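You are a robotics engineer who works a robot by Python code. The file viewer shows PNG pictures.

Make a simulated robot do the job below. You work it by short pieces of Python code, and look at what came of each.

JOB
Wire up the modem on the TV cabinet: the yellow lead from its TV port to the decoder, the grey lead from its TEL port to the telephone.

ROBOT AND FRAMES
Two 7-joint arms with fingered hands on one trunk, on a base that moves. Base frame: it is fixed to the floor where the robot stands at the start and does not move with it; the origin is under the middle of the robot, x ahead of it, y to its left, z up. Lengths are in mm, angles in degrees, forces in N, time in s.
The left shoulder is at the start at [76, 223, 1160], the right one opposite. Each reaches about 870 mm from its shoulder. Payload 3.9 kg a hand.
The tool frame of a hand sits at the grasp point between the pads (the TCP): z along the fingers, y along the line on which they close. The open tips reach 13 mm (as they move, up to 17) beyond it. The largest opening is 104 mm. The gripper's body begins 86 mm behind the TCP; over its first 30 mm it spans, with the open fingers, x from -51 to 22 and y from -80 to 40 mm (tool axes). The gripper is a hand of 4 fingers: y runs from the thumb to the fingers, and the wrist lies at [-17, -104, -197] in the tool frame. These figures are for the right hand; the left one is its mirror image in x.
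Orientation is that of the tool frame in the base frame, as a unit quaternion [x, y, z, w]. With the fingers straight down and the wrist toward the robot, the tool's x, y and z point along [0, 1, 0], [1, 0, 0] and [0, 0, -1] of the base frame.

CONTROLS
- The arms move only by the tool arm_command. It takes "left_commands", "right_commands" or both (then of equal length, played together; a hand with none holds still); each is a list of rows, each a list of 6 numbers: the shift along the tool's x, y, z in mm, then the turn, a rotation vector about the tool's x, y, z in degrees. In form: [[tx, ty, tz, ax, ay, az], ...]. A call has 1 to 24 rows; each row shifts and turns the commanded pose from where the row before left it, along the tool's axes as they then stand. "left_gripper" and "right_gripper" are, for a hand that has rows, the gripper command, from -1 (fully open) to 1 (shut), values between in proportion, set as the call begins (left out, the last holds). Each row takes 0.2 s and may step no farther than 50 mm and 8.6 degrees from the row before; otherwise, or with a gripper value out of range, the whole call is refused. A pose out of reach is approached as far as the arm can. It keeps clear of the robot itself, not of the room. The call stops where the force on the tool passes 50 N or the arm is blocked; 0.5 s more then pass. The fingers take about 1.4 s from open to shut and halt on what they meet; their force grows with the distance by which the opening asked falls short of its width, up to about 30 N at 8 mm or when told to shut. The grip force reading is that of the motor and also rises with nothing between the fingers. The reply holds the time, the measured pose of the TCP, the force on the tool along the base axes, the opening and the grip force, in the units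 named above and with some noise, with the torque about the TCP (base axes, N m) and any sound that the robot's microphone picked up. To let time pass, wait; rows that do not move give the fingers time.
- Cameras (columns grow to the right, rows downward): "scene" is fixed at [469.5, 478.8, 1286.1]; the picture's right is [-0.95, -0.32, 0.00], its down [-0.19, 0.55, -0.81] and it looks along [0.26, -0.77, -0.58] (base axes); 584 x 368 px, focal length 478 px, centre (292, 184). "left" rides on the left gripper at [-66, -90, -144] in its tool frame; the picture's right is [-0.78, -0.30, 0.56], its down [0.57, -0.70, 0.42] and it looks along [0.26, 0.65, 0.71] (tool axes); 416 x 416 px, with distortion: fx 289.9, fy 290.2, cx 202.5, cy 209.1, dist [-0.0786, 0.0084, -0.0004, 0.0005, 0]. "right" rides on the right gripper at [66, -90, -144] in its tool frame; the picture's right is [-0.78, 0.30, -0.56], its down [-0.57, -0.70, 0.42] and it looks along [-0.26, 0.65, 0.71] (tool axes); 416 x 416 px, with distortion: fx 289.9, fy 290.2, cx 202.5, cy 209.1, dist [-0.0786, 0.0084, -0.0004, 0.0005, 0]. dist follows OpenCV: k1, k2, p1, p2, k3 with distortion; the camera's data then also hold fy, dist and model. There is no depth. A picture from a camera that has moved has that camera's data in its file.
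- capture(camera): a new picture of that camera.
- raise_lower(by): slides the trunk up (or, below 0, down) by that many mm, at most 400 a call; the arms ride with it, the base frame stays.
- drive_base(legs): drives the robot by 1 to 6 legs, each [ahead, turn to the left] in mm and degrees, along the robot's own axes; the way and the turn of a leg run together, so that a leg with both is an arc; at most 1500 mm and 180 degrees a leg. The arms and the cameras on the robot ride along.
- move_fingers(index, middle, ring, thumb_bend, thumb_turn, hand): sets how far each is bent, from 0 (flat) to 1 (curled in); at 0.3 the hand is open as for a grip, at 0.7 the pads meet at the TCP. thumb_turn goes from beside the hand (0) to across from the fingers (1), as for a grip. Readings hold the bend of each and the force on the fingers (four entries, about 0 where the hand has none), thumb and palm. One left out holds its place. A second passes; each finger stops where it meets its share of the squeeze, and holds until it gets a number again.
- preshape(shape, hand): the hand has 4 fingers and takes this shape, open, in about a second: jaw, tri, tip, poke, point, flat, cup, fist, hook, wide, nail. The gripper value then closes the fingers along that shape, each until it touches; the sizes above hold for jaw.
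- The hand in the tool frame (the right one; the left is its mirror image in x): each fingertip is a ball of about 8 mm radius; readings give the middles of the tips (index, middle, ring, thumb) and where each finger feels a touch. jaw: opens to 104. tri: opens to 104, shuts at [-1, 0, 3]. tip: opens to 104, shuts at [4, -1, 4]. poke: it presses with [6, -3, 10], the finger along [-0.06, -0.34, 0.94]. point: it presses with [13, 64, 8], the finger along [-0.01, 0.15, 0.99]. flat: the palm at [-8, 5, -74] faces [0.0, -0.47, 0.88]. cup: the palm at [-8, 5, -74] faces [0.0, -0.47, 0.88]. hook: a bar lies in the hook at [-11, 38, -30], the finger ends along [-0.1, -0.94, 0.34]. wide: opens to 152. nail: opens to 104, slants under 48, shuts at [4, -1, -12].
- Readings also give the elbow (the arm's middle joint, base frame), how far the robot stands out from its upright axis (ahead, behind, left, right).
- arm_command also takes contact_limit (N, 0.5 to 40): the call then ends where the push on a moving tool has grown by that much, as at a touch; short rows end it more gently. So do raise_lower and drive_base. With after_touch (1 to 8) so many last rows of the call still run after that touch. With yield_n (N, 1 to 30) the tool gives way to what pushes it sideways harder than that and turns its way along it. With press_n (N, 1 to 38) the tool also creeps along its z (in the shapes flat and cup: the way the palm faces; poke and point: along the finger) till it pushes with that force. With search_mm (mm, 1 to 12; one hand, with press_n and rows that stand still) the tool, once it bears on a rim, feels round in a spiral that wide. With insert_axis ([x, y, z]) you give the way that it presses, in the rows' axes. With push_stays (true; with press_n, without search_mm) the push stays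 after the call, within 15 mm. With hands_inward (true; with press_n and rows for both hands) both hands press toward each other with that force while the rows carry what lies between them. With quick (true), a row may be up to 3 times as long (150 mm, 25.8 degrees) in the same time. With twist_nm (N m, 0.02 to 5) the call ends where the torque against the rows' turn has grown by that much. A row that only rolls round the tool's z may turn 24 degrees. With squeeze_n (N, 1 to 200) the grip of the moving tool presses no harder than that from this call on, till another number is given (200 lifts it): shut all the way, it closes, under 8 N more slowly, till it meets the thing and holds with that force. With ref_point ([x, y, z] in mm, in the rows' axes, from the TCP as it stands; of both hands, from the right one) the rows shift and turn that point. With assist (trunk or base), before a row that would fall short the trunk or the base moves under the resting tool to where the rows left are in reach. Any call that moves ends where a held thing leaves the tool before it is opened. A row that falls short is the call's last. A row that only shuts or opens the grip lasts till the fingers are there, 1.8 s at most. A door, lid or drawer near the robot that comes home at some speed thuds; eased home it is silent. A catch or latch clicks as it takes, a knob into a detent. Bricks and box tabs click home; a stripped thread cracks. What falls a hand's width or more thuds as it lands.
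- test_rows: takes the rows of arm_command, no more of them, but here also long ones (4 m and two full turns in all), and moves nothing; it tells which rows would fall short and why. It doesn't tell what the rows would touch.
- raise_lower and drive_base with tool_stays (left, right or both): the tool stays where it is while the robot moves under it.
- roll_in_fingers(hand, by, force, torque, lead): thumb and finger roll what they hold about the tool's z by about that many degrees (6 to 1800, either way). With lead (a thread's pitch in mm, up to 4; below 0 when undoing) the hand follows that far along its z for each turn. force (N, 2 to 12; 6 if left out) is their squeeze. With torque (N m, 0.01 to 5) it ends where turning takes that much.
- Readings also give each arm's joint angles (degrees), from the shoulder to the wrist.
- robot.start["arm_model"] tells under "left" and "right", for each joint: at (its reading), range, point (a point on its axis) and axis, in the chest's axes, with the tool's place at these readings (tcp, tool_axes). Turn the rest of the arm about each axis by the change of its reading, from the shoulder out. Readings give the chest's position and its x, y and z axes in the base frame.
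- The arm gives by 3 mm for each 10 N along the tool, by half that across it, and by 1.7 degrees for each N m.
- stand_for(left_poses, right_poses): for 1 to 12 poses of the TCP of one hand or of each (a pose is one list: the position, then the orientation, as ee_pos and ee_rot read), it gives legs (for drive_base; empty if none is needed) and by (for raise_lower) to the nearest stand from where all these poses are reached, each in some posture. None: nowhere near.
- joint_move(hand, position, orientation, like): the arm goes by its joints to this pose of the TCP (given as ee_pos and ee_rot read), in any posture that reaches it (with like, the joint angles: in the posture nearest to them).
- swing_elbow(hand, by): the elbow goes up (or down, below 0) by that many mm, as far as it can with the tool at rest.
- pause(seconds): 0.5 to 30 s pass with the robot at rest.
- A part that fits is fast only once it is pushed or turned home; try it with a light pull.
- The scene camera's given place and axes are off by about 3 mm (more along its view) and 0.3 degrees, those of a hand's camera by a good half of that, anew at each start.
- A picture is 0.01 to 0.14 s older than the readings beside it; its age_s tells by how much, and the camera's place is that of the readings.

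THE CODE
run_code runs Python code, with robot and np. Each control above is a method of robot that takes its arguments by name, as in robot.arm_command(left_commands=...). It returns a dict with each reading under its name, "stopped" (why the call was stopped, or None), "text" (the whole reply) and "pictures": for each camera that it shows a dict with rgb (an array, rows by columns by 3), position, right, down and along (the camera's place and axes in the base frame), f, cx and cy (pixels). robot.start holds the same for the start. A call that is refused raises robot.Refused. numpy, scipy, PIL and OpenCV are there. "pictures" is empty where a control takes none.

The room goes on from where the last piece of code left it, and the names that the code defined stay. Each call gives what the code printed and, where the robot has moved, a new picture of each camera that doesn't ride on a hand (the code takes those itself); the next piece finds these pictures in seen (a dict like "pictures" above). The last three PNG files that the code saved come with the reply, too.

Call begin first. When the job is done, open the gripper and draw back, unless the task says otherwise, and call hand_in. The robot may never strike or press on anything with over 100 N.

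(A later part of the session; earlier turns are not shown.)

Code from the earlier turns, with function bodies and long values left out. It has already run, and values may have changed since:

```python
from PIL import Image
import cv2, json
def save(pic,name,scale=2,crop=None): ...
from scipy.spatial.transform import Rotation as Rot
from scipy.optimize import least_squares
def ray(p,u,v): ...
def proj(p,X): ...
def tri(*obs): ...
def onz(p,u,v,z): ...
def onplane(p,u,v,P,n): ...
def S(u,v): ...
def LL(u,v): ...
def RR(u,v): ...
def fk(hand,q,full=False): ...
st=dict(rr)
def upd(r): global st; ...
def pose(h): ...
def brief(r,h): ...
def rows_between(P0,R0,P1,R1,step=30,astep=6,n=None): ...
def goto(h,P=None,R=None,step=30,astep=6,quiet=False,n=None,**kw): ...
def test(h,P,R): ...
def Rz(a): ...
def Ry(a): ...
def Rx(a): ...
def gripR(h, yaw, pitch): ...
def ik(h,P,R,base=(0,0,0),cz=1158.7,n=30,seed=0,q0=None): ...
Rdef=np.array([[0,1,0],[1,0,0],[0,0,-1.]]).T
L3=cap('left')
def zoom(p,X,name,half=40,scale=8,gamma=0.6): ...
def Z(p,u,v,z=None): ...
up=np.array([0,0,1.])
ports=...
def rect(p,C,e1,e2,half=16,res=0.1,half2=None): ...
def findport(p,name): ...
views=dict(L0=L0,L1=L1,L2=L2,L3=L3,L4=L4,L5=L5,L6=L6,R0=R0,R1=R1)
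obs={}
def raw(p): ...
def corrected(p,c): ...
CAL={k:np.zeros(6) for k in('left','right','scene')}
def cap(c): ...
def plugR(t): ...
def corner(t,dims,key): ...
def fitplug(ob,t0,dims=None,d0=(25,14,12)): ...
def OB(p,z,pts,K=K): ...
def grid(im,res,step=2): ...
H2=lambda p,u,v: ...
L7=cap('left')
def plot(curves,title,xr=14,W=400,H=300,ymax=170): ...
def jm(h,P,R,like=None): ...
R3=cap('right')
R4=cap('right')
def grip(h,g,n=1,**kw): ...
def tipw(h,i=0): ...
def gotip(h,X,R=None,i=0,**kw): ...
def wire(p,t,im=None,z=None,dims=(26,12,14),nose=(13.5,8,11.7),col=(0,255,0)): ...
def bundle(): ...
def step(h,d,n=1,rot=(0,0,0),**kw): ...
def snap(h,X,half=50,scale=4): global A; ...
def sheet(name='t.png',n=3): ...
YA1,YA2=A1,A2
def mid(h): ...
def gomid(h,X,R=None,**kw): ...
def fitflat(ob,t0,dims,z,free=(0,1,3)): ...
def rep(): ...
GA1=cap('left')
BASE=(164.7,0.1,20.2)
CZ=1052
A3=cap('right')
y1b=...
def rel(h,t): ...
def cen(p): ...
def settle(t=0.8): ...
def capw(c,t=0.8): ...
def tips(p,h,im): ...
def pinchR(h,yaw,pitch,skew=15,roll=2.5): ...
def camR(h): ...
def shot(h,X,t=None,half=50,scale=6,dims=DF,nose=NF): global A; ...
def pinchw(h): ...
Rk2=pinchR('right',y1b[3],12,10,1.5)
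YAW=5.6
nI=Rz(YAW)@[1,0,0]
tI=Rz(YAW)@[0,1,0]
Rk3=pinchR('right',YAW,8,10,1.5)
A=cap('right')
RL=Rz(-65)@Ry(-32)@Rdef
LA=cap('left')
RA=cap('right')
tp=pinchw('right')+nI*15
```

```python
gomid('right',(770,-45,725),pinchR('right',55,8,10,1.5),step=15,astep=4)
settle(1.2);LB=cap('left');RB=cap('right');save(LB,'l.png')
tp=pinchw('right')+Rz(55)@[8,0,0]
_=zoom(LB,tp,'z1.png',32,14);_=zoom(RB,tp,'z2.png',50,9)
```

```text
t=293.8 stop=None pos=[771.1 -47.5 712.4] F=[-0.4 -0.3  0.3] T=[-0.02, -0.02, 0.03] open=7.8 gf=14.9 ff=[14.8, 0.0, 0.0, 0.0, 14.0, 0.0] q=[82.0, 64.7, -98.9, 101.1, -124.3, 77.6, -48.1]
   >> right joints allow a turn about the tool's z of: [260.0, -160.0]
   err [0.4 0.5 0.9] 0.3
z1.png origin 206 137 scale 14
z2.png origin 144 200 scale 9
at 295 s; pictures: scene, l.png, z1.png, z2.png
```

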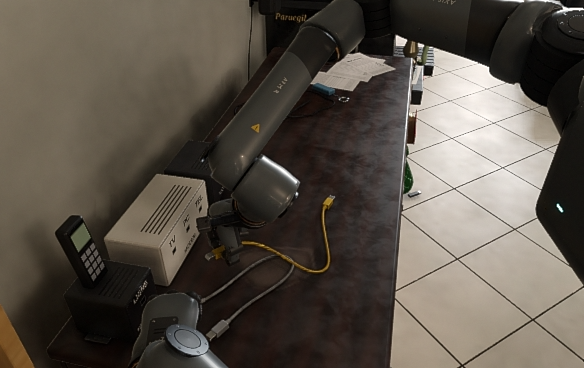

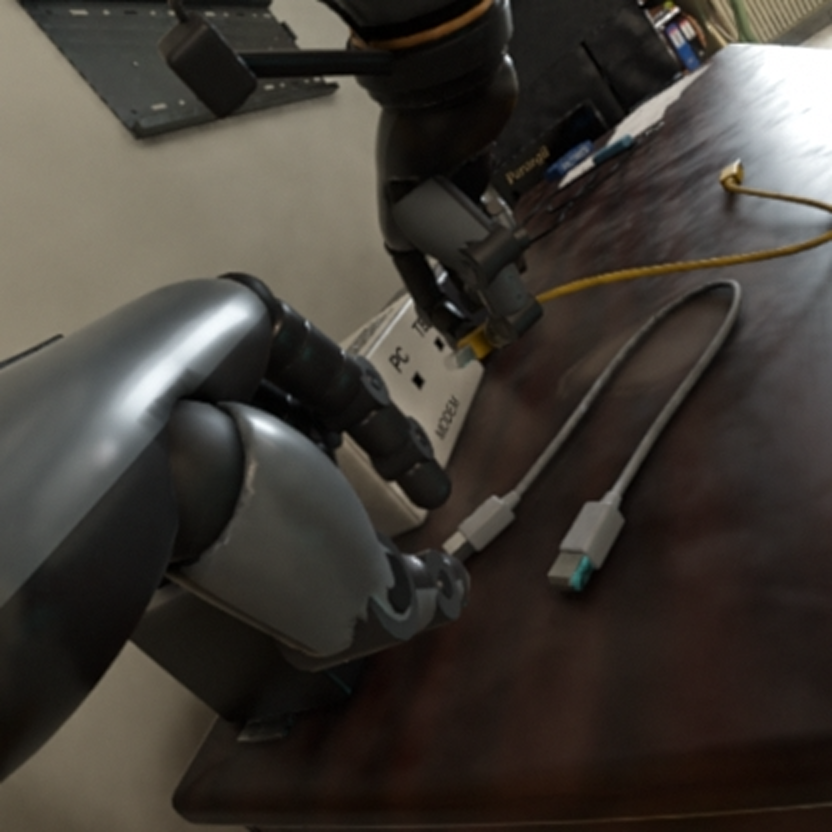

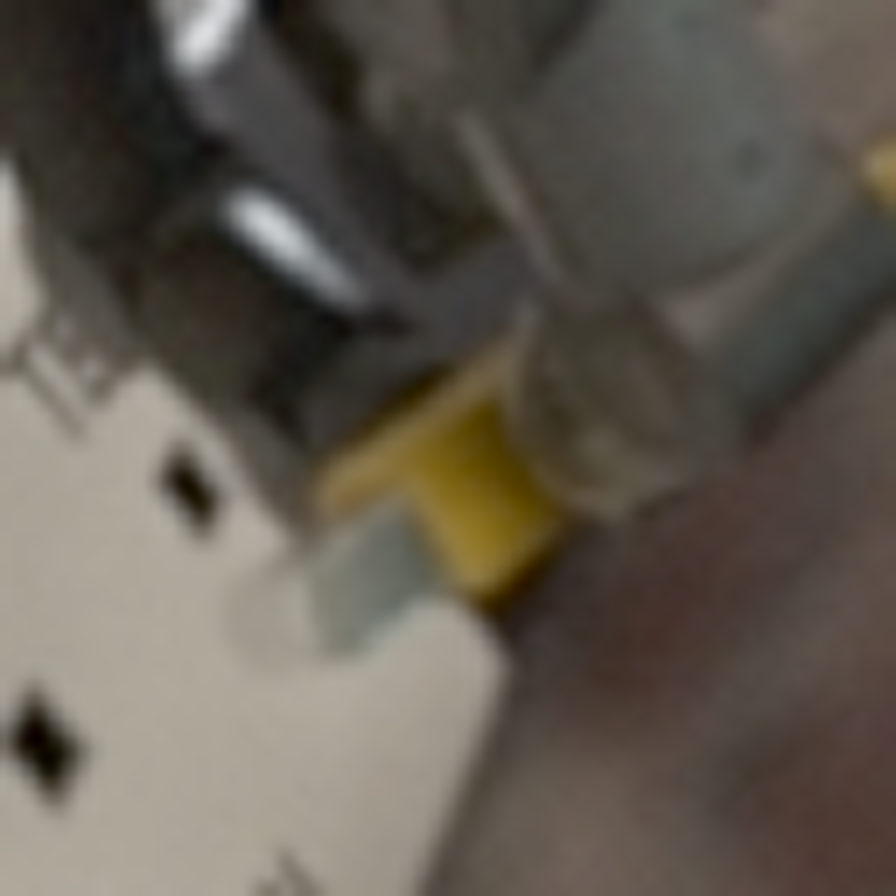

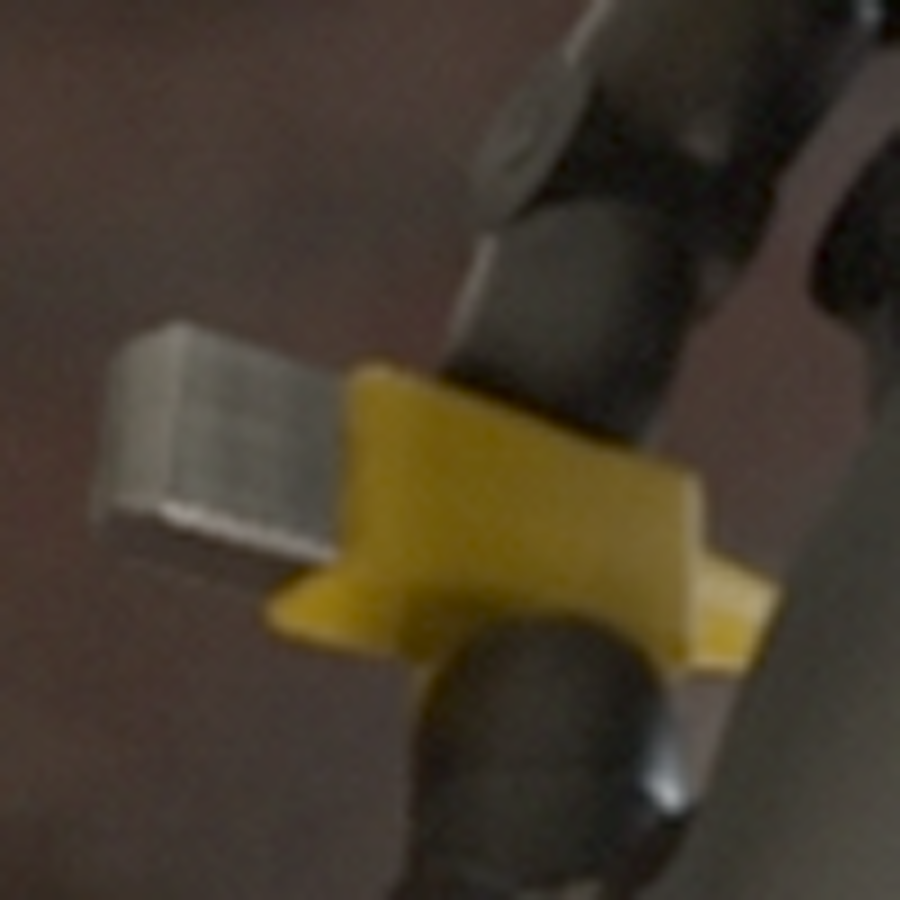

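```python
L_,W_,H_=25.7,13.6,11.3
MP={a+b+c:np.array([0 if a=='f' else -L_,W_/2*(1 if b=='l' else -1),H_/2*(1 if c=='t' else -1)]) for a in'fr' for b in'lr' for c in'tb'}
for b in'lr':
    s=1 if b=='l' else -1
    for c in'tb': MP['n'+b+c]=np.array([10.6,5.8*s,4*(1 if c=='t' else -1)])
    MP['t'+b]=np.array([13.5,5.8*s,0])
def fit6(ob,t0,prior=None):
    def f(x):
        R=plugR(x);r=np.concatenate([proj(p,x[:3]+R@MP[k])-[u,v] for k,(p,u,v) in ob])/0.6
        return r if prior is None else np.r_[r,prior(x)]
    o=least_squares(f,np.array(t0,float),loss='soft_l1');sd=np.sqrt(np.diag(np.linalg.inv(o.jac.T@o.jac)))
    print(o.x,'sd',sd,'res',np.round(o.fun*.6,1));return o.x
def wire2(p,t,im,col=(0,255,0)):
    u0,v0,s=p['_z'];R=plugR(t)
    def ln(a,b):
        uv=(proj(p,t[:3]+np.array([a,b])@R.T)-[u0,v0]+.5)*s-.5
        cv2.line(im,tuple(int(x*16) for x in uv[0]),tuple(int(x*16) for x in uv[1]),col,1,cv2.LINE_AA,4)
    cam=R.T@(p['position']-t[:3])
    faces=[([0,0,1],['flt','frt','rrt','rlt']),([0,0,-1],['flb','frb','rrb','rlb']),([0,1,0],['flt','flb','rlb','rlt']),([0,-1,0],['frt','frb','rrb','rrt']),([1,0,0],['flt','frt','frb','flb']),([-1,0,0],['rlt','rrt','rrb','rlb'])]
    for n,ks in faces:
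        if (cam-MP[ks[0]])@n>0:
            for i in range(4): ln(MP[ks[i]],MP[ks[(i+1)%4]])
    prof=[(0,4),(10.6,4),(13.5,1.3),(13.5,-1.3),(10.6,-4),(0,-4)];sy=5.8*np.sign(cam[1])
    for i in range(5):
        a,b=prof[i],prof[i+1];ln([a[0],sy,a[1]],[b[0],sy,b[1]])
        n=np.array([-(b[1]-a[1]),0,b[0]-a[0]])
        if (cam-[a[0],0,a[1]])@n>0:
            ln([a[0],-sy,a[1]],[b[0],-sy,b[1]]);ln([a[0],sy,a[1]],[a[0],-sy,a[1]]);ln([b[0],sy,b[1]],[b[0],-sy,b[1]])
    return im
obR=OB(RB,RB['_z'],[(352,358),(702,470),(340,568),(260,618),(690,685),(182,320),(163,507)],['frt','rrt','flt','flb','rlt','nrt','nlt'])
obL=OB(LB,LB['_z'],[(310,500),(405,470),(482,605),(305,580),(365,655)],['frt','flt','flb','nlt','nlb'])
t0=np.r_[pinchw('right')+Rz(55)@[15,0,0],55,-10,0]
ta=fit6(obR,t0);tb=fit6(obR+obL,t0)
print('tips in plug frame',rel('right',tb))
Image.fromarray(np.hstack([wire2(LB,tb,zoom(LB,tp,None,32,12)),wire2(RB,tb,zoom(RB,tp,None,48,8))])).save('t.png')
```

```text
[777.  -27.4 722.8  62.   -8.1  -2.7] sd [0.8 1.8 3.  1.1 2.1 1.9] res [ 0.8 -0.4 -0.2  0.4 -0.4 -0.1 -2.   0.2  0.5 -1.   0.6  0.5 -0.2  0.1]
[776.6 -25.8 725.1  62.   -8.9  -3.3] sd [0.2 0.5 0.7 0.8 1.1 1.8] res [ 0.4 -0.9 -0.3  0.4 -1.  -0.1 -3.  -0.   0.2 -0.6  0.  -0.2 -1.1 -0.1  0.9 -1.3  1.4 -0.7  1.  -0.8  1.5 -1.6  0.9 -0.2]
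tips in plug frame [array([-18.3, -15.5,   1.7]), array([-17.7,   8.3,   3.9])]
at 295 s; pictures: t.png
```

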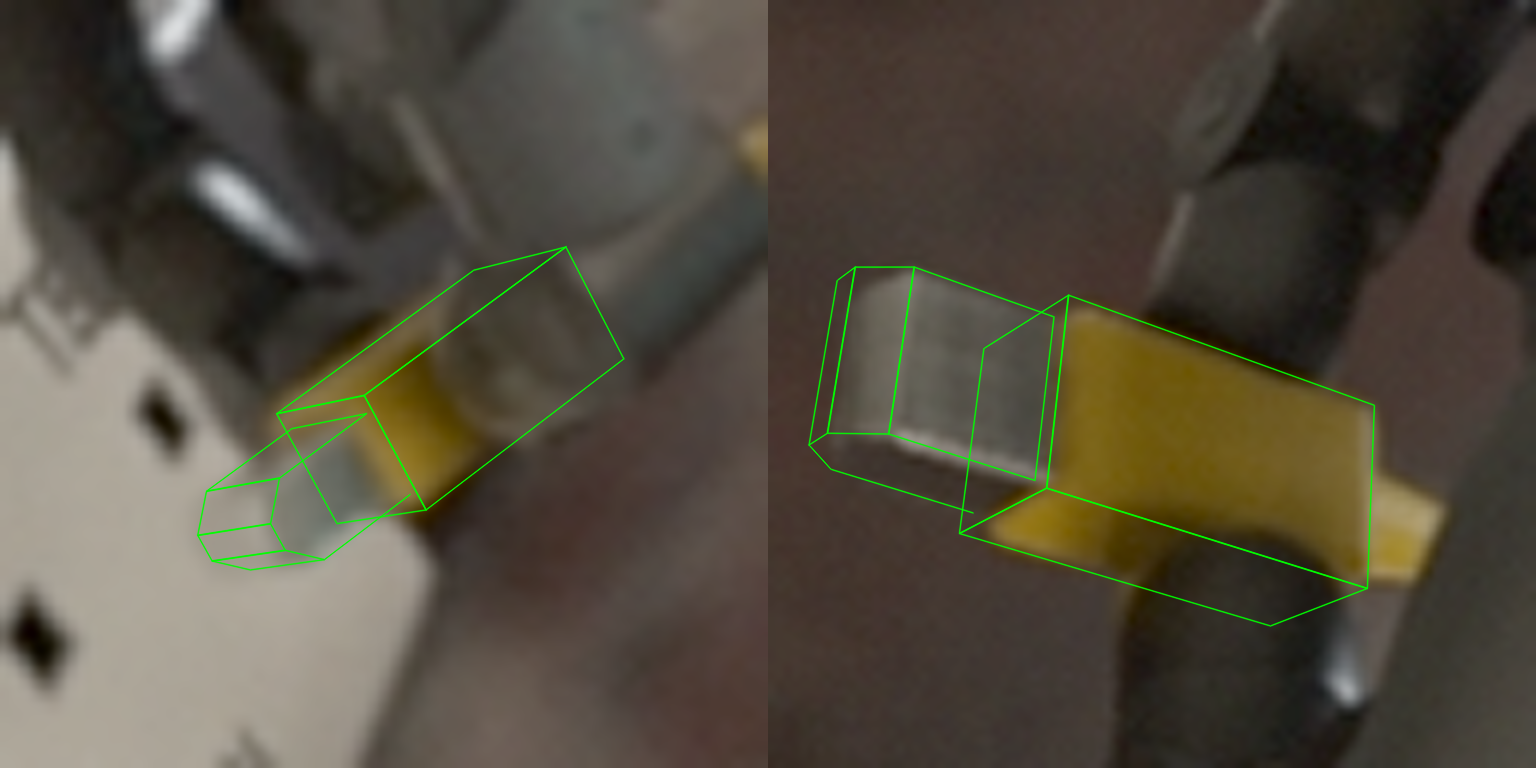

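```python
for p,ns in((LB,['PC','TEL']),(LA,['PC']),(RB,['TV','PC']),(RA,['TV'])):
    for n in ns:
        o=findport(p,n)
        if o: print(p['name'],n,proj(p,ports[n]),o[0],o[1],round(o[2],1))
save(RB,'r.png')
im=zoom(RB,tp,None,48,8);tips(RB,'right',im);im2=zoom(LB,tp,None,32,12);tips(LB,'right',im2)
Image.fromarray(np.hstack([im2,im])).save('t.png');print(st['right_fingertips'],st['right_bend'])
```

```text
left PC [209.  189.3] [208.6 189.9] [-1.8 -0.1 10.6  7.5  1.9] 3.6
left TEL [219.5 170.9] [219.1 171.6] [-2.8 -0.1 15.4 13.   4. ] 14.6
left PC [209.  189.3] [208.5 189.9] [-2.  -0.1 13.5  9.6  2.6] 17.7
right TV [132.7 153.4] [132.8 157.7] [ 1.5  5.  10.8  6.6  1.1] 15.0
right PC [198.9 145.6] [198.8 149.2] [ 2.6  4.9 11.4  7.6  1. ] 11.2
right TV [ 68.6 227.7] [ 68.4 229.5] [ 0.2  2.5 13.2  9.5  2.7] 4.5
[[7.6, 9.1, -11.6], [-11.1, -1.8, -56.6], [-30.3, -4.4, -64.1], [1.2, -13.9, -13.4]] [0.75, 1.0, 1.0, 0.5, 1.0]
at 295 s; pictures: r.png, t.png
```

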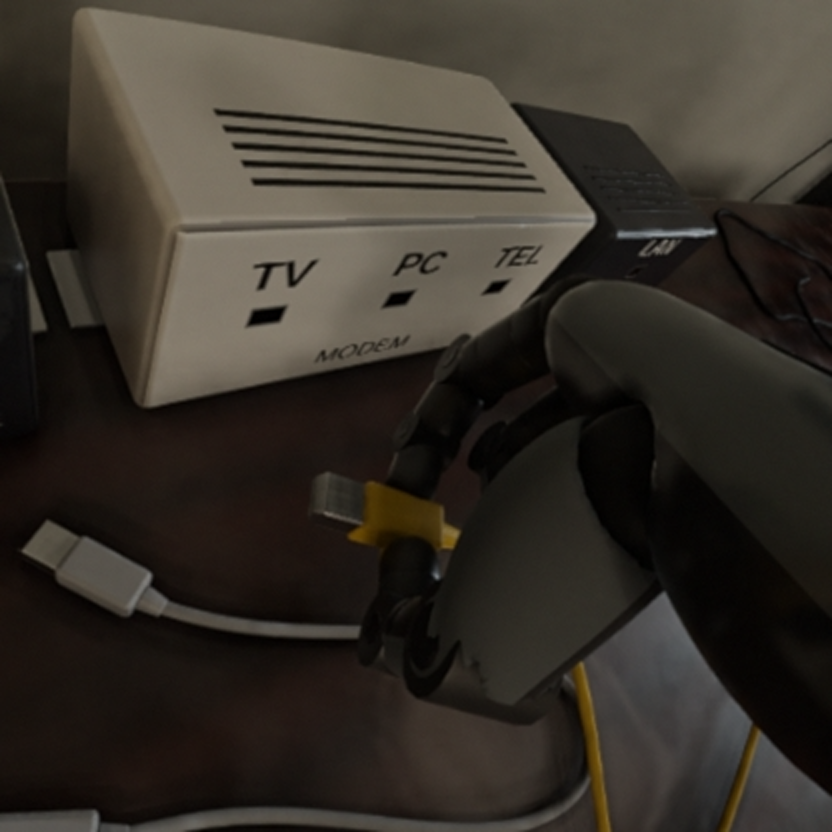

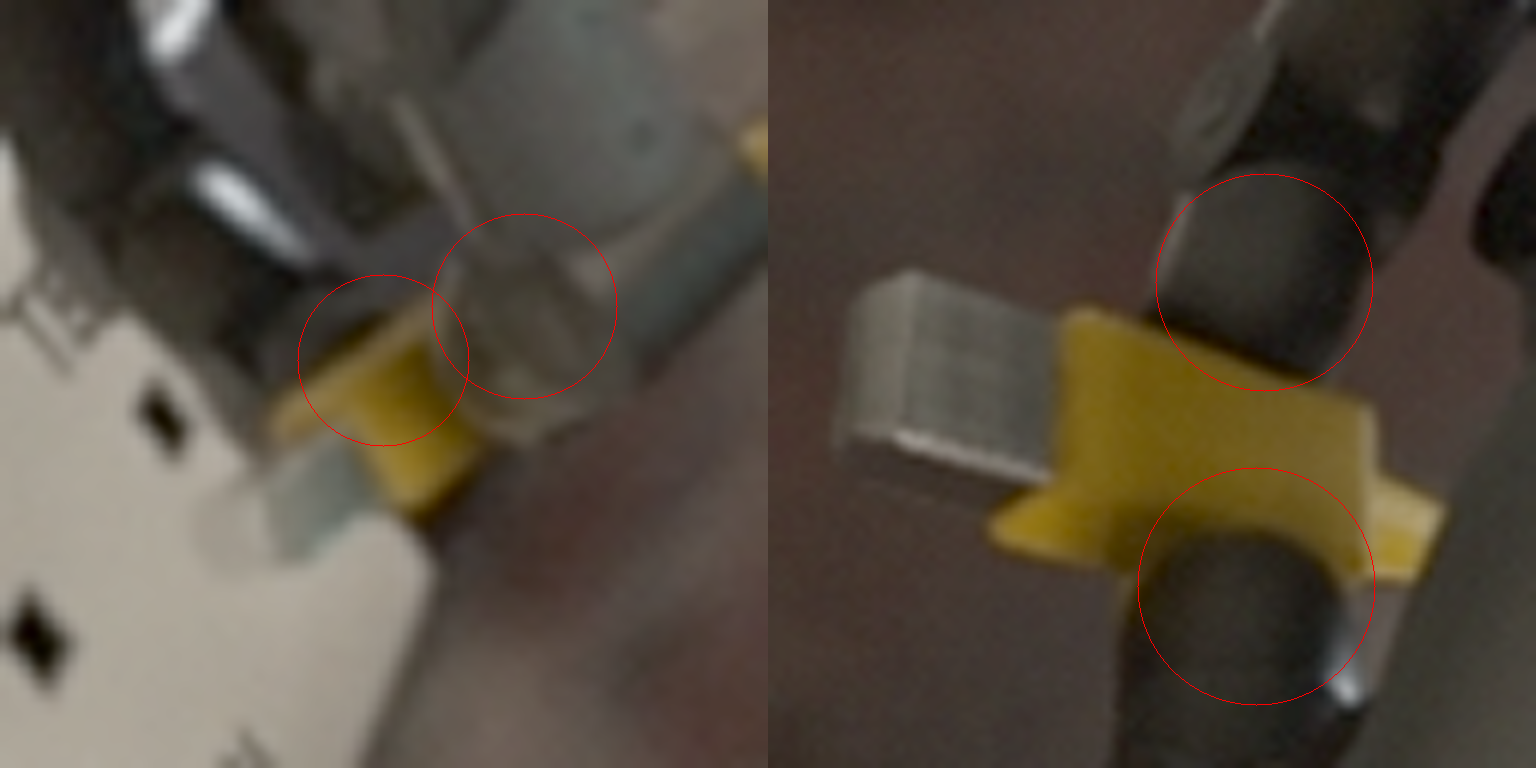

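```python
VR=[RA,RB];VL=[LA,LB]
for P,yaw,pit in[((765,-70,735),40,15),((750,-30,720),20,10),((755,-60,715),65,0),((745,-45,706),YAW-7,0)]:
    gomid('right',P,pinchR('right',yaw,pit,10,1.5),step=15,astep=4,quiet=True)
    settle(1.2);VR.append(cap('right'));p=cap('left');p['rtool']=pose('right');VL.append(p)
LA['rtool']=RA['tool'];LB['rtool']=RB['tool']
Image.fromarray(np.vstack([np.hstack([p['rgb'] for p in VR[2:]]),np.hstack([p['rgb'] for p in VL[2:]])])).save('t.png')
brief(st,'right')
```

```text
t=309.8 stop=None pos=[739.  -45.3 691.7] F=[ 0.1  0.2 -0.5] T=[-0.03, 0.02, -0.01] open=7.8 gf=14.9 ff=[14.5, 0.1, 0.0, 0.1, 13.8, 0.0] q=[75.5, 47.6, -92.2, 72.3, -98.3, 102.4, -18.1]
at 310 s; pictures: scene, t.png
```

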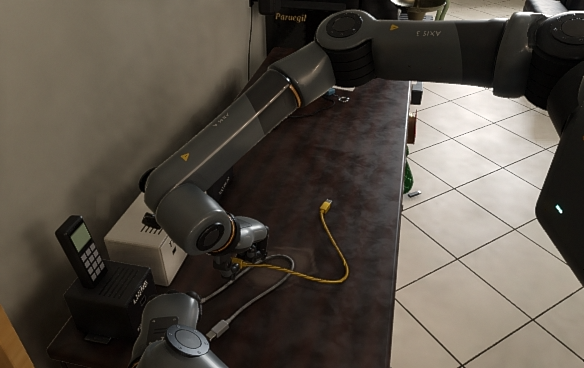

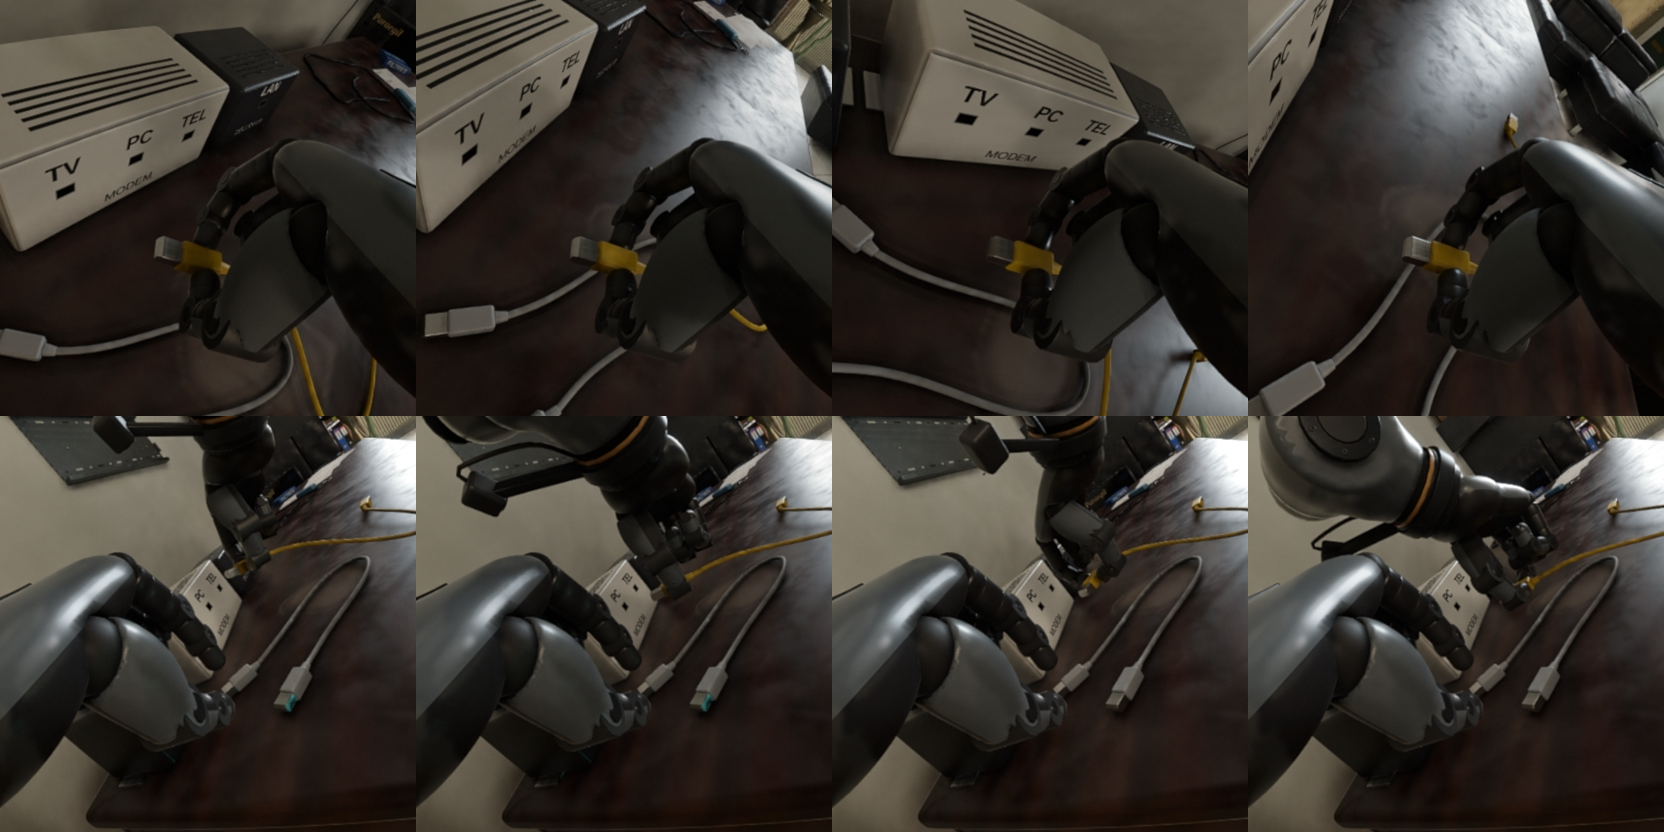

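```python
def findport(p,name,C=None,it=2):
    C=ports[name].copy() if C is None else np.array(C)
    from scipy.special import erf
    for k in range(it):
        u,v=proj(p,C)
        if not(8<u<p['rgb'].shape[1]-8 and 8<v<p['rgb'].shape[0]-8): return None
        im,a=rect(p,C,-tI,-up,12,0.25);g=im.mean(2).astype(float);A_,B_=np.meshgrid(a,a)
        def box(x,y,w,h,s): return .25*(erf((A_-x+w/2)/s)-erf((A_-x-w/2)/s))*(erf((B_-y+h/2)/s)-erf((B_-y-h/2)/s))
        def res(t):
            x,y,w,h,s=t
            M=np.stack([np.ones_like(A_),box(x,y,w,h,s),box(x,y,w+3,h+3,s),A_,B_],-1).reshape(-1,5)
            c=np.linalg.lstsq(M,g.ravel(),rcond=None)[0];return M@c-g.ravel()
        best=min((least_squares(res,[x,y,12,9,1.],bounds=([-7,-7,9,6,.3],[7,7,16,13,4])) for x,y in([(0,0),(3,3),(-3,-3),(3,-3),(-3,3)] if k==0 else [(0,0)])),key=lambda o:o.cost)
        x,y,w,h,s=best.x;C=C-tI*x-up*y
    d=C-ports[name]
    return proj(p,C),np.r_[-d@tI,-d[2],w,h,s],np.sqrt(2*best.cost/g.size),im
GROUP={vn:0 for vn in views};NOISE={vn:(0.4 if vn in('L0','R0','S') or vn[0]=='C' else 1.2) for vn in views}
def addview(vn,p,ns,group=1,noise=0.4):
    views[vn]=p;GROUP[vn]=group;NOISE[vn]=noise
    for n in ns:
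        o=findport(p,n)
        if o: print(vn,n,o[0],o[1],round(o[2],1));obs[vn,n]=o[0]
addview('V0',VR[0],['TV']);addview('V1',VR[1],['TV','PC','TEL'])
addview('V2',VR[2],['TV','PC','TEL']);addview('V3',VR[3],['TV','PC','TEL']);addview('V4',VR[4],['TV','PC','TEL']);addview('V5',VR[5],['PC'])
addview('W2',VL[2],['PC','TEL']);addview('W4',VL[4],['PC','TEL'])
obs.pop(('L0','LAN'),None)
def bundle(cur=1):
    names=list(ports);cams=list(CAL);vs=list(views);nv=len(vs);gs=sorted(set(GROUP.values())-{cur});ng=len(gs)
    sig=np.array([[NOISE[v]]*3+[NOISE[v]*.12]*3 for v in vs])
    def f(x):
        P=x[:15].reshape(5,3);C=dict(zip(cams,x[15:33].reshape(3,6)));G=dict(zip(gs,x[33:33+3*ng].reshape(ng,3)));V=x[33+3*ng:].reshape(nv,6);r=[]
        cv={vn:corrected(views[vn],C[views[vn]['name']]+V[i]) for i,vn in enumerate(vs)}
        for (vn,n),uv in obs.items():
            X=P[names.index(n)]
            if GROUP[vn]!=cur: g=G[GROUP[vn]];X=Rz(g[2])@(X-[150,0,0])+[150+g[0],g[1],0]
            r+=list((proj(cv[vn],X)-uv)/0.25)
        for k in cams: s=2 if k=='scene' else 1;r+=list(C[k][:3]/(np.array([1.7,1.7,3.5])*s))+list(C[k][3:]/(.2*s))
        r+=list((V/sig).ravel())+list((x[33:33+3*ng].reshape(ng,3)/[3,3,.3]).ravel())
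        return np.array(r)
    o=least_squares(f,np.r_[np.ravel([ports[n] for n in names]),np.ravel([CAL[k] for k in cams]),np.zeros(3*ng+6*nv)],max_nfev=6)
    sd=np.sqrt(np.diag(np.linalg.inv(o.jac.T@o.jac)))
    for i,n in enumerate(names): ports[n]=o.x[3*i:3*i+3];print(n,ports[n],sd[3*i:3*i+3])
    for i,k in enumerate(cams): CAL[k]=o.x[15+6*i:21+6*i];print(k,np.round(CAL[k],2).tolist(),np.round(sd[15+6*i:21+6*i],2).tolist())
    print('group',np.round(o.x[33:33+3*ng],2).tolist(),'rms',np.sqrt(np.mean(o.fun[:2*len(obs)]**2))*.25)
    for p in views.values(): p.update(corrected(p,CAL[p['name']]))
    for (vn,n),uv in obs.items():
        if GROUP[vn]==cur: print(vn,n,np.round(proj(views[vn],ports[n])-uv,1),end='; ')
    return o
o=bundle()
```

```text
V0 TV [ 68.4 229.5] [ 0.2  2.5 13.3  9.6  2.7] 4.5
V1 TV [132.9 157.6] [ 1.5  4.9 13.3  9.1  1.2] 2.6
V1 PC [198.9 149.1] [ 2.6  4.8 11.6  7.7  1. ] 1.5
V1 TEL [247.7 143.1] [ 4.2  5.  11.4  7.5  1.5] 2.5
V2 TV [ 65.2 190.6] [ 0.3  2.2 13.4  9.   1.1] 2.9
V2 PC [135.6 158.5] [ 0.6  2.  11.3  7.3  0.9] 2.6
V2 TEL [187.9 135.3] [ 1.4  2.1 11.5  7.4  1.3] 1.8
V3 TV [ 53.3 154. ] [ 1.2  1.9 13.4  9.1  1.1] 2.7
V3 PC [109.4 110.6] [ 2.2  1.5 11.6  7.6  1.1] 1.6
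V3 TEL [148.8  81.1] [ 3.7  1.4 10.7  7.4  1.8] 3.1
V4 TV [133.7 118.8] [ 2.5  1.1 13.4  9.3  1. ] 2.2
V4 PC [201.9 131.8] [ 3.2  0.9 13.1  9.2  1.2] 2.5
V4 TEL [251.2 141.7] [ 4.1  0.8 11.4  7.7  1.1] 1.8
V5 PC [27.2 90.5] [ 6.4  6.1 12.1  7.8  1.5] 2.4
W2 PC [208.6 189.9] [-1.9 -0.1 10.3  7.4  1.8] 4.0
W2 TEL [219.2 171.5] [-2.   0.  10.2  7.   2.4] 4.2
W4 PC [208.6 189.9] [-1.8 -0.  10.3  7.5  1.8] 4.0
W4 TEL [219.2 171.5] [-2.   0.  10.3  7.   2.4] 4.3
TV [858.9 -33.9 706.1] [0.4 0.4 0.9]
PC [864.6 -93.3 706.3] [0.4 0.4 0.8]
TEL [ 870.5 -152.7  706.5] [0.4 0.4 0.8]
LAN [ 883.8 -281.5  706.5] [0.9 0.6 0.9]
LIGNE [848.7  80.4 705.5] [0.7 0.5 1. ]
left [0.02, -0.07, 3.36, -0.13, 0.08, 0.04] [0.86, 0.9, 0.92, 0.1, 0.1, 0.09]
right [-0.68, 0.24, 4.88, 0.04, 0.18, -0.03] [0.62, 0.57, 0.63, 0.08, 0.09, 0.09]
scene [1.83, 0.84, 2.73, 0.3, -0.21, -0.67] [2.9, 2.92, 3.58, 0.17, 0.18, 0.25]
group [0.89, 0.17, -0.06] rms 0.09495541024542498
V0 TV [2.  0.1]; V1 TV [ 0.7 -2.3]; V1 PC [ 0.8 -1.9]; V1 TEL [ 0.8 -1.7]; V2 TV [ 0.1 -0. ]; V2 PC [ 0.4 -0.1]; V2 TEL [ 0.3 -0.1]; V3 TV [-0.   0.6]; V3 PC [-0.3  0.8]; V3 TEL [-0.5  0.9]; V4 TV [-1.9  0.2]; V4 PC [-1.6  0.3]; V4 TEL [-1.5  0.3]; V5 PC [-1.2 -0.2]; W2 PC [ 0.1 -0.4]; W2 TEL [ 0.  -0.4]; W4 PC [ 0.1 -0.4]; W4 TEL [ 0.  -0.4];
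at 310 s; pictures: none, as the robot has not moved
```

```python
def polybox(x0,x1,w,h,r,wedge=None):
    N=[];D=[];c=np.array([(x0+x1)/2,0,0]);e=np.array([(x1-x0)/2-r,w/2-r,h/2-r])
    dirs=[]
    for a,b in((0,1),(1,2),(2,0)):
        for t in np.radians(np.arange(0,360,30)):
            n=np.zeros(3);n[a]=np.cos(t);n[b]=np.sin(t);dirs.append(np.round(n,6))
    dirs+= [np.array([i,j,k])/3**.5 for i in(-1,1) for j in(-1,1) for k in(-1,1)]
    for n in np.unique(np.array(dirs),axis=0): N.append(n);D.append(n@c+np.abs(n)@e+r)
    if wedge:
        cx,cz=wedge
        for s in(1,-1):
            n=np.array([cz,0,s*cx]);n=n/np.linalg.norm(n);N.append(n);D.append(n@[x1-cx,0,s*h/2])
    return np.array(N,np.float32),np.array(D,np.float32)
GEO=np.array([26,14,11.5,13.3,11.6,7.8,2.8,2.6])
def polys(g): return [polybox(-g[0],0,g[1],g[2],1.4),polybox(-1,g[3],g[4],g[5],0.6,(g[6],g[7]))]
def cast(o,d,N,D):
    nd=d@N.T;no=(D-N@o).astype(np.float32)
    with np.errstate(divide='ignore',invalid='ignore'): t=no/nd
    tin=np.where(nd<0,t,-np.inf);i=tin.argmax(1);t0=tin[np.arange(len(d)),i];t1=np.where(nd>0,t,np.inf).min(1)
    return np.where(t0<t1,t0,np.inf),N[i]
class View:
    def __init__(s,p,t,excl=(),ss=3,frame=None):
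        s.p=p;s.frame=frame;s.ss=ss;P,R=s.world(t)
        uv=proj(p,P+np.array([[x,y,z] for x in(-27,15) for y in(-8,8) for z in(-7,7)])@R.T)
        a=np.asarray(p['rgb']);u0,v0=np.maximum(np.floor(uv.min(0)).astype(int)-5,0);u1,v1=np.minimum(np.ceil(uv.max(0)).astype(int)+6,a.shape[1::-1])
        s.box=(u0,v0,u1,v1);s.img=a[v0:v1,u0:u1].astype(np.float32)
        U,V=np.meshgrid(u0-.5+(np.arange((u1-u0)*ss)+.5)/ss,v0-.5+(np.arange((v1-v0)*ss)+.5)/ss)
        K=np.array([[p['f'],0,p['cx']],[0,p['fy'],p['cy']],[0,0,1.]]);xy=cv2.undistortPoints(np.c_[U.ravel(),V.ravel()][:,None],K,np.array(p['dist'],float))[:,0]
        s.d=(xy[:,:1]*p['right']+xy[:,1:]*p['down']+p['along']).astype(np.float32);s.sh=U.shape
        uu,vv=np.meshgrid(np.arange(u0,u1),np.arange(v0,v1));s.ok=np.ones(uu.shape,bool)
        for (cu,cv_,r) in excl: s.ok&=(uu-cu)**2+(vv-cv_)**2>r*r
        s.prep(t)
    def world(s,t):
        P,R=np.array(t[:3]),plugR(t)
        if s.frame is not None: P,R=s.frame[0]+s.frame[1]@P,s.frame[1]@R
        return P,R
    def render(s,t,g,sig=0.8):
        P,R=s.world(t);o=(R.T@(s.p['position']-P)).astype(np.float32);d=s.d@R.astype(np.float32)
        (ta,na),(tb,nb)=[cast(o,d,*pl) for pl in polys(g)]
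        F=[]
        for m,tt,n in((np.isfinite(ta)&(ta<=tb),ta,na),(np.isfinite(tb)&(tb<ta),tb,nb)):
            x=np.where(m,o[0]+np.where(m,tt,0)*d[:,0],0)/10;nz=n[:,2]*np.sign(o[2]);ny=n[:,1]*np.sign(o[1])
            F+=[m*f for f in(1,n[:,0],ny,nz,n[:,0]**2,ny**2,ny*nz,n[:,0]*nz,x,x*nz)]
        F=np.stack(F,-1).astype(np.float32).reshape(s.sh+(-1,));h,w=s.img.shape[:2]
        F=F.reshape(h,s.ss,w,s.ss,-1).mean((1,3));return cv2.GaussianBlur(F,(0,0),sig)
    def prep(s,t,g=None):
        F=s.render(t,GEO if g is None else g);al=F[...,0]+F[...,10]
        m=cv2.dilate((al>.15).astype(np.uint8),np.ones((3,3),np.uint8))
        s.bg=cv2.inpaint(s.img.astype(np.uint8),m,2,cv2.INPAINT_TELEA).astype(np.float32)
        s.use=s.ok&(cv2.dilate(m,np.ones((3,3),np.uint8))>0);s.w=np.ones(s.use.sum())
    def res(s,t,g,show=False):
        F=s.render(t,g);al=(F[...,0]+F[...,10])[...,None];y=(s.img-(1-al)*s.bg)[s.use];M=F[s.use];w=s.w[:,None]
        Mw=M*w;c=np.linalg.solve(Mw.T@Mw+0.02*np.eye(20),Mw.T@(y*w));r=y-M@c
        if show: s.w=1/np.sqrt(1+(np.linalg.norm(r,axis=1)/18)**2);return np.clip(F@c+(1-al)*s.bg,0,255)
        return (r*w).ravel()/20
def pfit(vs,t0,prior=None,geo=False,iters=7,free=range(6)):
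    x=np.r_[np.array(t0[:6],float),GEO];idx=list(free)+(list(range(6,14)) if geo else []);h=np.r_[.3,.3,.3,1,1,1,[.3]*8]
    def f(x):
        r=[v.res(x[:6],x[6:]) for v in vs]
        if prior: r.append(prior(x[:6]))
        if geo: r.append((x[6:]-GEO)/1.)
        return np.concatenate(r)
    for it in range(iters):
        for v in vs: v.prep(x[:6],x[6:]);v.res(x[:6],x[6:],True)
        r=f(x);J=np.stack([(f(x+np.eye(14)[i]*h[i])-f(x-np.eye(14)[i]*h[i]))/(2*h[i]) for i in idx],1)
        dx=-np.linalg.solve(J.T@J+1e-3*np.eye(len(idx)),J.T@r);x[idx]+=np.clip(dx*1.2,-3,3)
        if np.abs(dx/h[idx]).max()<.15: break
    print('fit',x if geo else x[:6],'sd',np.sqrt(np.diag(np.linalg.inv(J.T@J)))[:6],'it',it,'rms',round(float(np.sqrt(np.mean(r**2))*20),1))
    ims=[]
    for v in vs:
        m=v.res(x[:6],x[6:],True);a=np.vstack([v.img*np.where(v.ok,1,.5)[...,None],m]);a=(255*(a/255)**.6).astype(np.uint8);k=700/a.shape[0]
        ims.append(cv2.resize(a,(int(a.shape[1]*k),700),interpolation=cv2.INTER_CUBIC))
    Image.fromarray(np.hstack(ims)).save('fit.png');return x
import time;t_=time.time()
def thumbx(p,h,tool=None,extra=1.0):
    P,R=tool or p['tool'];f=np.array(st[h+'_fingertips'][3]);out=[]
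    for d in([0,-3,0],[0,-12,-2],[0,-22,-5]):
        w=P+R@(f+d);u,v=proj(p,w);out.append((u,v,(8+extra)*p['f']/((w-p['position'])@p['along'])))
    return out
tb=fit6(obR+obL,tb)
x=pfit([View(RB,tb,thumbx(RB,'right')),View(LB,tb,thumbx(LB,'right',RB['tool'],4))],tb);print(time.time()-t_)
```

```text
[777.8 -26.6 724.9  61.9  -8.4  -2.8] sd [0.2 0.4 0.5 0.8 1.1 1.7] res [ 0.5 -0.8 -0.3  0.4 -0.9 -0.2 -2.7  0.1  0.3 -0.7  0.1 -0.  -0.8 -0.1  0.4 -1.   0.8 -0.4  0.5 -0.6  0.9 -1.3  0.5  0. ]
fit [777.7 -26.4 725.4  63.4  -9.   -1.8] sd [0.1 0.1 0.1 0.3 0.4 0.5] it 6 rms 4.1
11.514681816101074
at 310 s; pictures: fit.png
```

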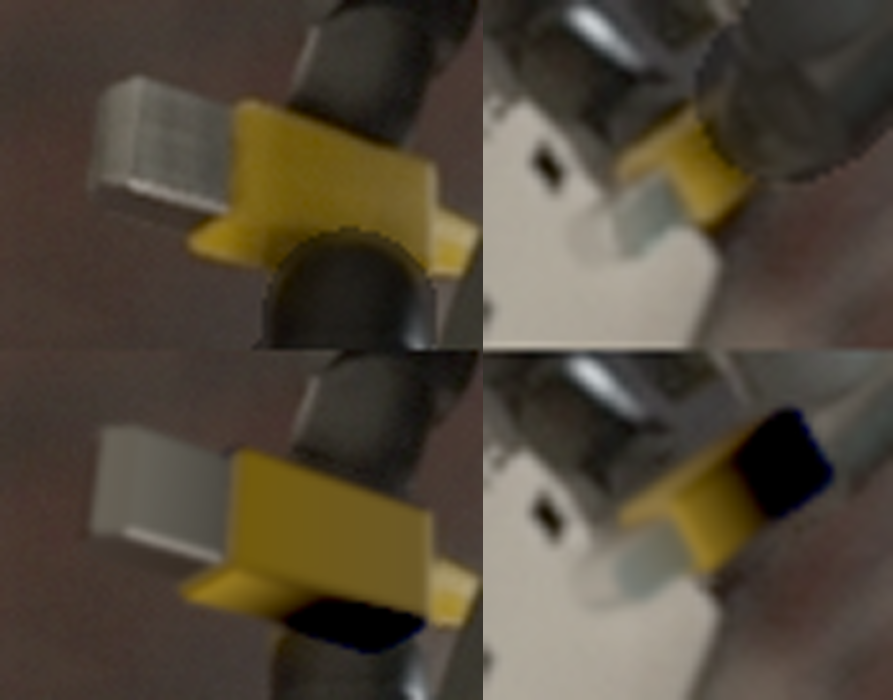

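```python
for p in(A3,R4,R3,YA1,GA1,L7,RA,RB): p.update(corrected(p,CAL[p['name']]))
G=[]
for p,t in[(R4,[656.8,-473.3,660.8,-91.8,0,90]),(R3,[696.9,-473.5,660.8,-91.2,0,90]),(YA1,[712,-473.5,659.6,-86.3,0,0]),(L7,[746.5,66.3,660.8,68,0,90])]:
    t=pfit([View(p,t)],t,free=(0,1,3),iters=6)[:6]
    G.append(pfit([View(p,t)],t,geo=True,free=(0,1,3,5),iters=8)[6:])
print(np.mean(G,0))
```

```text
fit [ 659.7 -471.8  660.8  -92.2    0.    90. ] sd [0.1 0.  0.2] it 5 rms 5.4
fit [ 661.2 -471.4  660.8  -90.2    0.    94.1   26.1   13.4   11.9   13.3   12.2    8.6    2.5    3. ] sd [0.1 0.1 0.2 0.6 0.1 0.1] it 7 rms 4.3
fit [ 698.8 -474.1  660.8  -90.5    0.    90. ] sd [0.  0.1 0.2] it 4 rms 4.0
fit [ 698.8 -474.   660.8  -90.3    0.    91.8   25.7   13.9   11.6   13.3   12.9    8.5    1.6    3.7] sd [0.1 0.1 0.2 0.8 0.1 0.3] it 7 rms 3.4
fit [ 714.4 -473.   659.6  -84.3    0.     0. ] sd [0.1 0.1 0.2] it 4 rms 3.6
fit [ 714.3 -473.   659.6  -84.5    0.    -1.2   25.8   14.1   11.2   12.9   12.6    8.7    2.2    3.7] sd [0.1 0.1 0.2 1.  0.2 0.2] it 7 rms 3.2
fit [747.8  65.6 660.8  66.6   0.   90. ] sd [0.  0.  0.1] it 4 rms 3.6
fit [747.6  65.3 660.8  66.7   0.   91.4  25.5  13.4  11.9  13.8  11.1   7.6   2.6   2.5] sd [0.1 0.2 0.2 0.6 0.2 0.5] it 7 rms 3.0
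[25.8 13.7 11.6 13.3 12.2  8.3  2.2  3.2]
at 310 s; pictures: fit.png
```

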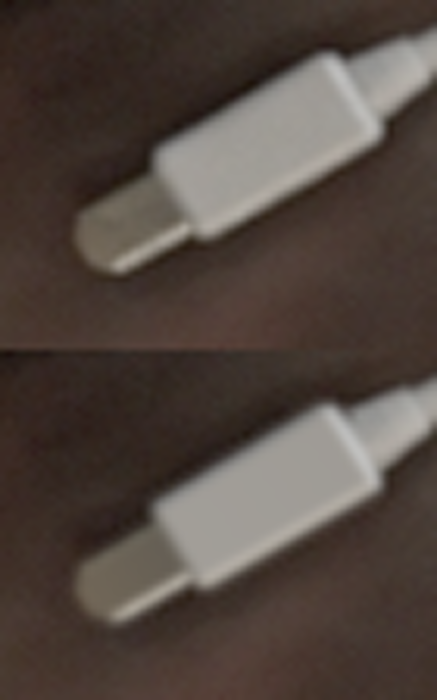

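```python
GEO=np.array([25.8,13.8,11.7,13.3,11.8,8,2.6,2.7])
def hf(h,tool=None):
    P,R=tool or pose(h);return P,R@gripR(h,0,0).T
def tohand(t,fr):
    R=fr[1].T@plugR(t);return np.r_[fr[1].T@(t[:3]-fr[0]),Rot.from_matrix(R).as_euler('ZYX',degrees=True)]
def toworld(t,fr):
    R=fr[1]@plugR(t);return np.r_[fr[1]@t[:3]+fr[0],Rot.from_matrix(R).as_euler('ZYX',degrees=True)]
def tipof(t): return t[:3]+plugR(t)@[13.3,0,0]
th=tohand(x[:6],hf('right',RB['tool']));print(th)
for p in VR+VL: p.update(corrected(p,CAL[p['name']]))
res=[]
for i in(1,2,4):
    fr=hf('right',VR[i]['tool'])
    t=pfit([View(VR[i],th,thumbx(VR[i],'right'),frame=fr),View(VL[i],th,thumbx(VL[i],'right',VR[i]['tool'],4),frame=fr)],th)[:6];res.append(t);print('  tip',tipof(t))
for i in(0,5):
    fr=hf('right',VR[i]['tool'])
    t=pfit([View(VR[i],th,thumbx(VR[i],'right'),frame=fr)],np.mean(res,0))[:6];print('  tip',tipof(t))
```

```text
[21.   9.9 10.3 18.3 -1.3  0.6]
fit [20.6 10.  10.8 18.3 -2.6  1. ] sd [0.1 0.1 0.1 0.3 0.4 0.5] it 6 rms 4.0
  tip [33.2 14.2 11.4]
fit [20.1  9.1  9.4 18.8 -3.6  0.4] sd [0.1 0.1 0.1 0.3 0.3 0.6] it 6 rms 4.2
  tip [32.7 13.4 10.3]
fit [20.8  7.5 11.2 15.6  2.5  1.8] sd [0.1 0.1 0.1 0.3 0.3 0.5] it 6 rms 3.8
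  tip [33.6 11.1 10.6]
fit [19.4  8.4  9.6 17.6 -0.9  0.3] sd [0.1 0.1 0.2 0.3 0.4 0.4] it 6 rms 4.9
  tip [32.1 12.4  9.8]
fit [19.1  6.6 10.5 16.   3.1 -1.5] sd [0.1 0.1 0.2 0.2 0.3 0.3] it 6 rms 5.2
  tip [31.9 10.3  9.8]
at 310 s; pictures: fit.png
```

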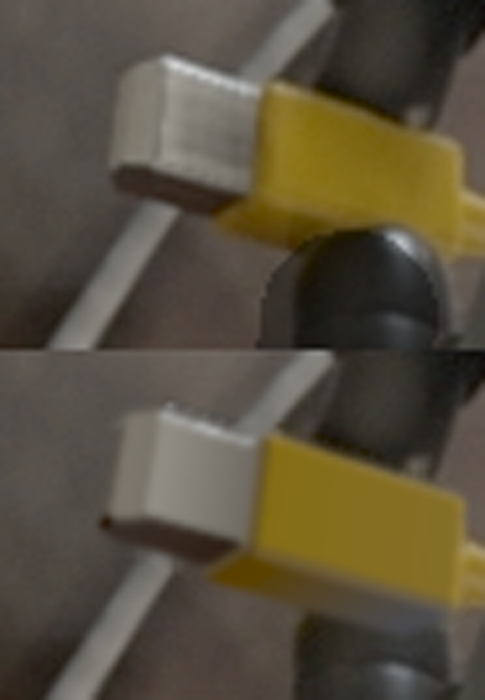

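```python
r=grip('right',1,6,squeeze_n=25);settle();brief(st,'right')
TH={'right':np.array([19.5,7,10.5,16,2.8,0])}
def inhand(h,show=True,t0=None):
    global A
    A=capw(h,1.0);fr=hf(h,A['tool'])
    t=pfit([View(A,TH[h] if t0 is None else t0,thumbx(A,h),frame=fr)],TH[h] if t0 is None else t0)[:6];TH[h]=t
    w=toworld(t,fr);print('hand tip',tipof(t),'world',w,'tip',tipof(w));return w
def handfor(h,tip,yaw,pitch=0,roll=0):
    t=TH[h];Rw=plugR([0,0,0,yaw,pitch,roll]);Rf=Rw@plugR(t).T
    return np.array(tip)-Rf@tipof(t),Rf@gripR(h,0,0)
def rp(name,X): return (np.array(X)-ports[name])@Rz(YAW)
w=inhand('right')
P,R=handfor('right',ports['TV']-nI*60,YAW);goto('right',P,R,step=10,astep=3)
w=inhand('right');print('tip rel port',rp('TV',tipof(w)));save(A,'r.png')
for n in('TV','PC'):
    o=findport(A,n)
    if o: print(n,proj(A,ports[n]),o[0],o[1])
```

```text
t=311.9 stop=None pos=[739.  -45.3 691.7] F=[ 0.6 -0.3  0.2] T=[-0.02, 0.0, -0.01] open=7.4 gf=24.6 ff=[22.9, 0.0, 0.1, 0.0, 22.7, 0.1] q=[75.5, 47.6, -92.2, 72.3, -98.3, 102.4, -18.1]
fit [18.6  7.1 11.4 19.2  0.9 -2.4] sd [0.1 0.1 0.1 0.2 0.3 0.4] it 6 rms 5.5
hand tip [31.2 11.5 11.1] world [758.6 -41.7 703.    7.8   1.   -4. ] tip [771.8 -39.9 702.8]
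t=314.0 stop=None pos=[768.4 -44.3 695.3] F=[-0.4 -0.3 -0.3] T=[0.02, -0.03, 0.04] open=7.4 gf=25.0 ff=[23.0, 0.0, 0.0, 0.1, 22.8, 0.1] q=[75.1, 48.1, -90.3, 67.3, -97.1, 99.7, -21.6]
   >> right joints allow a turn about the tool's z of: [200.0, -140.0]
   err [ 2.  -1.2  0.9] 0.3
fit [16.8  7.6 10.2 20.4 -1.5 -3.3] sd [0.1 0.1 0.1 0.3 0.3 0.4] it 6 rms 5.1
hand tip [29.3 12.2 10.6] world [786.1 -41.5 705.8   6.5  -2.5  -0.7] tip [799.3 -40.  706.4]
tip rel port [-59.9  -0.2   0.3]
TV [ 30.5 215.2] [ 34.9 201.1] [ 4.2 -6.3  9.5  6.   4. ]
PC [ 68.5 117.2] [ 71.  111.9] [ 7.3  3.5 16.   6.   4. ]
at 315 s; pictures: scene, fit.png, r.png
```

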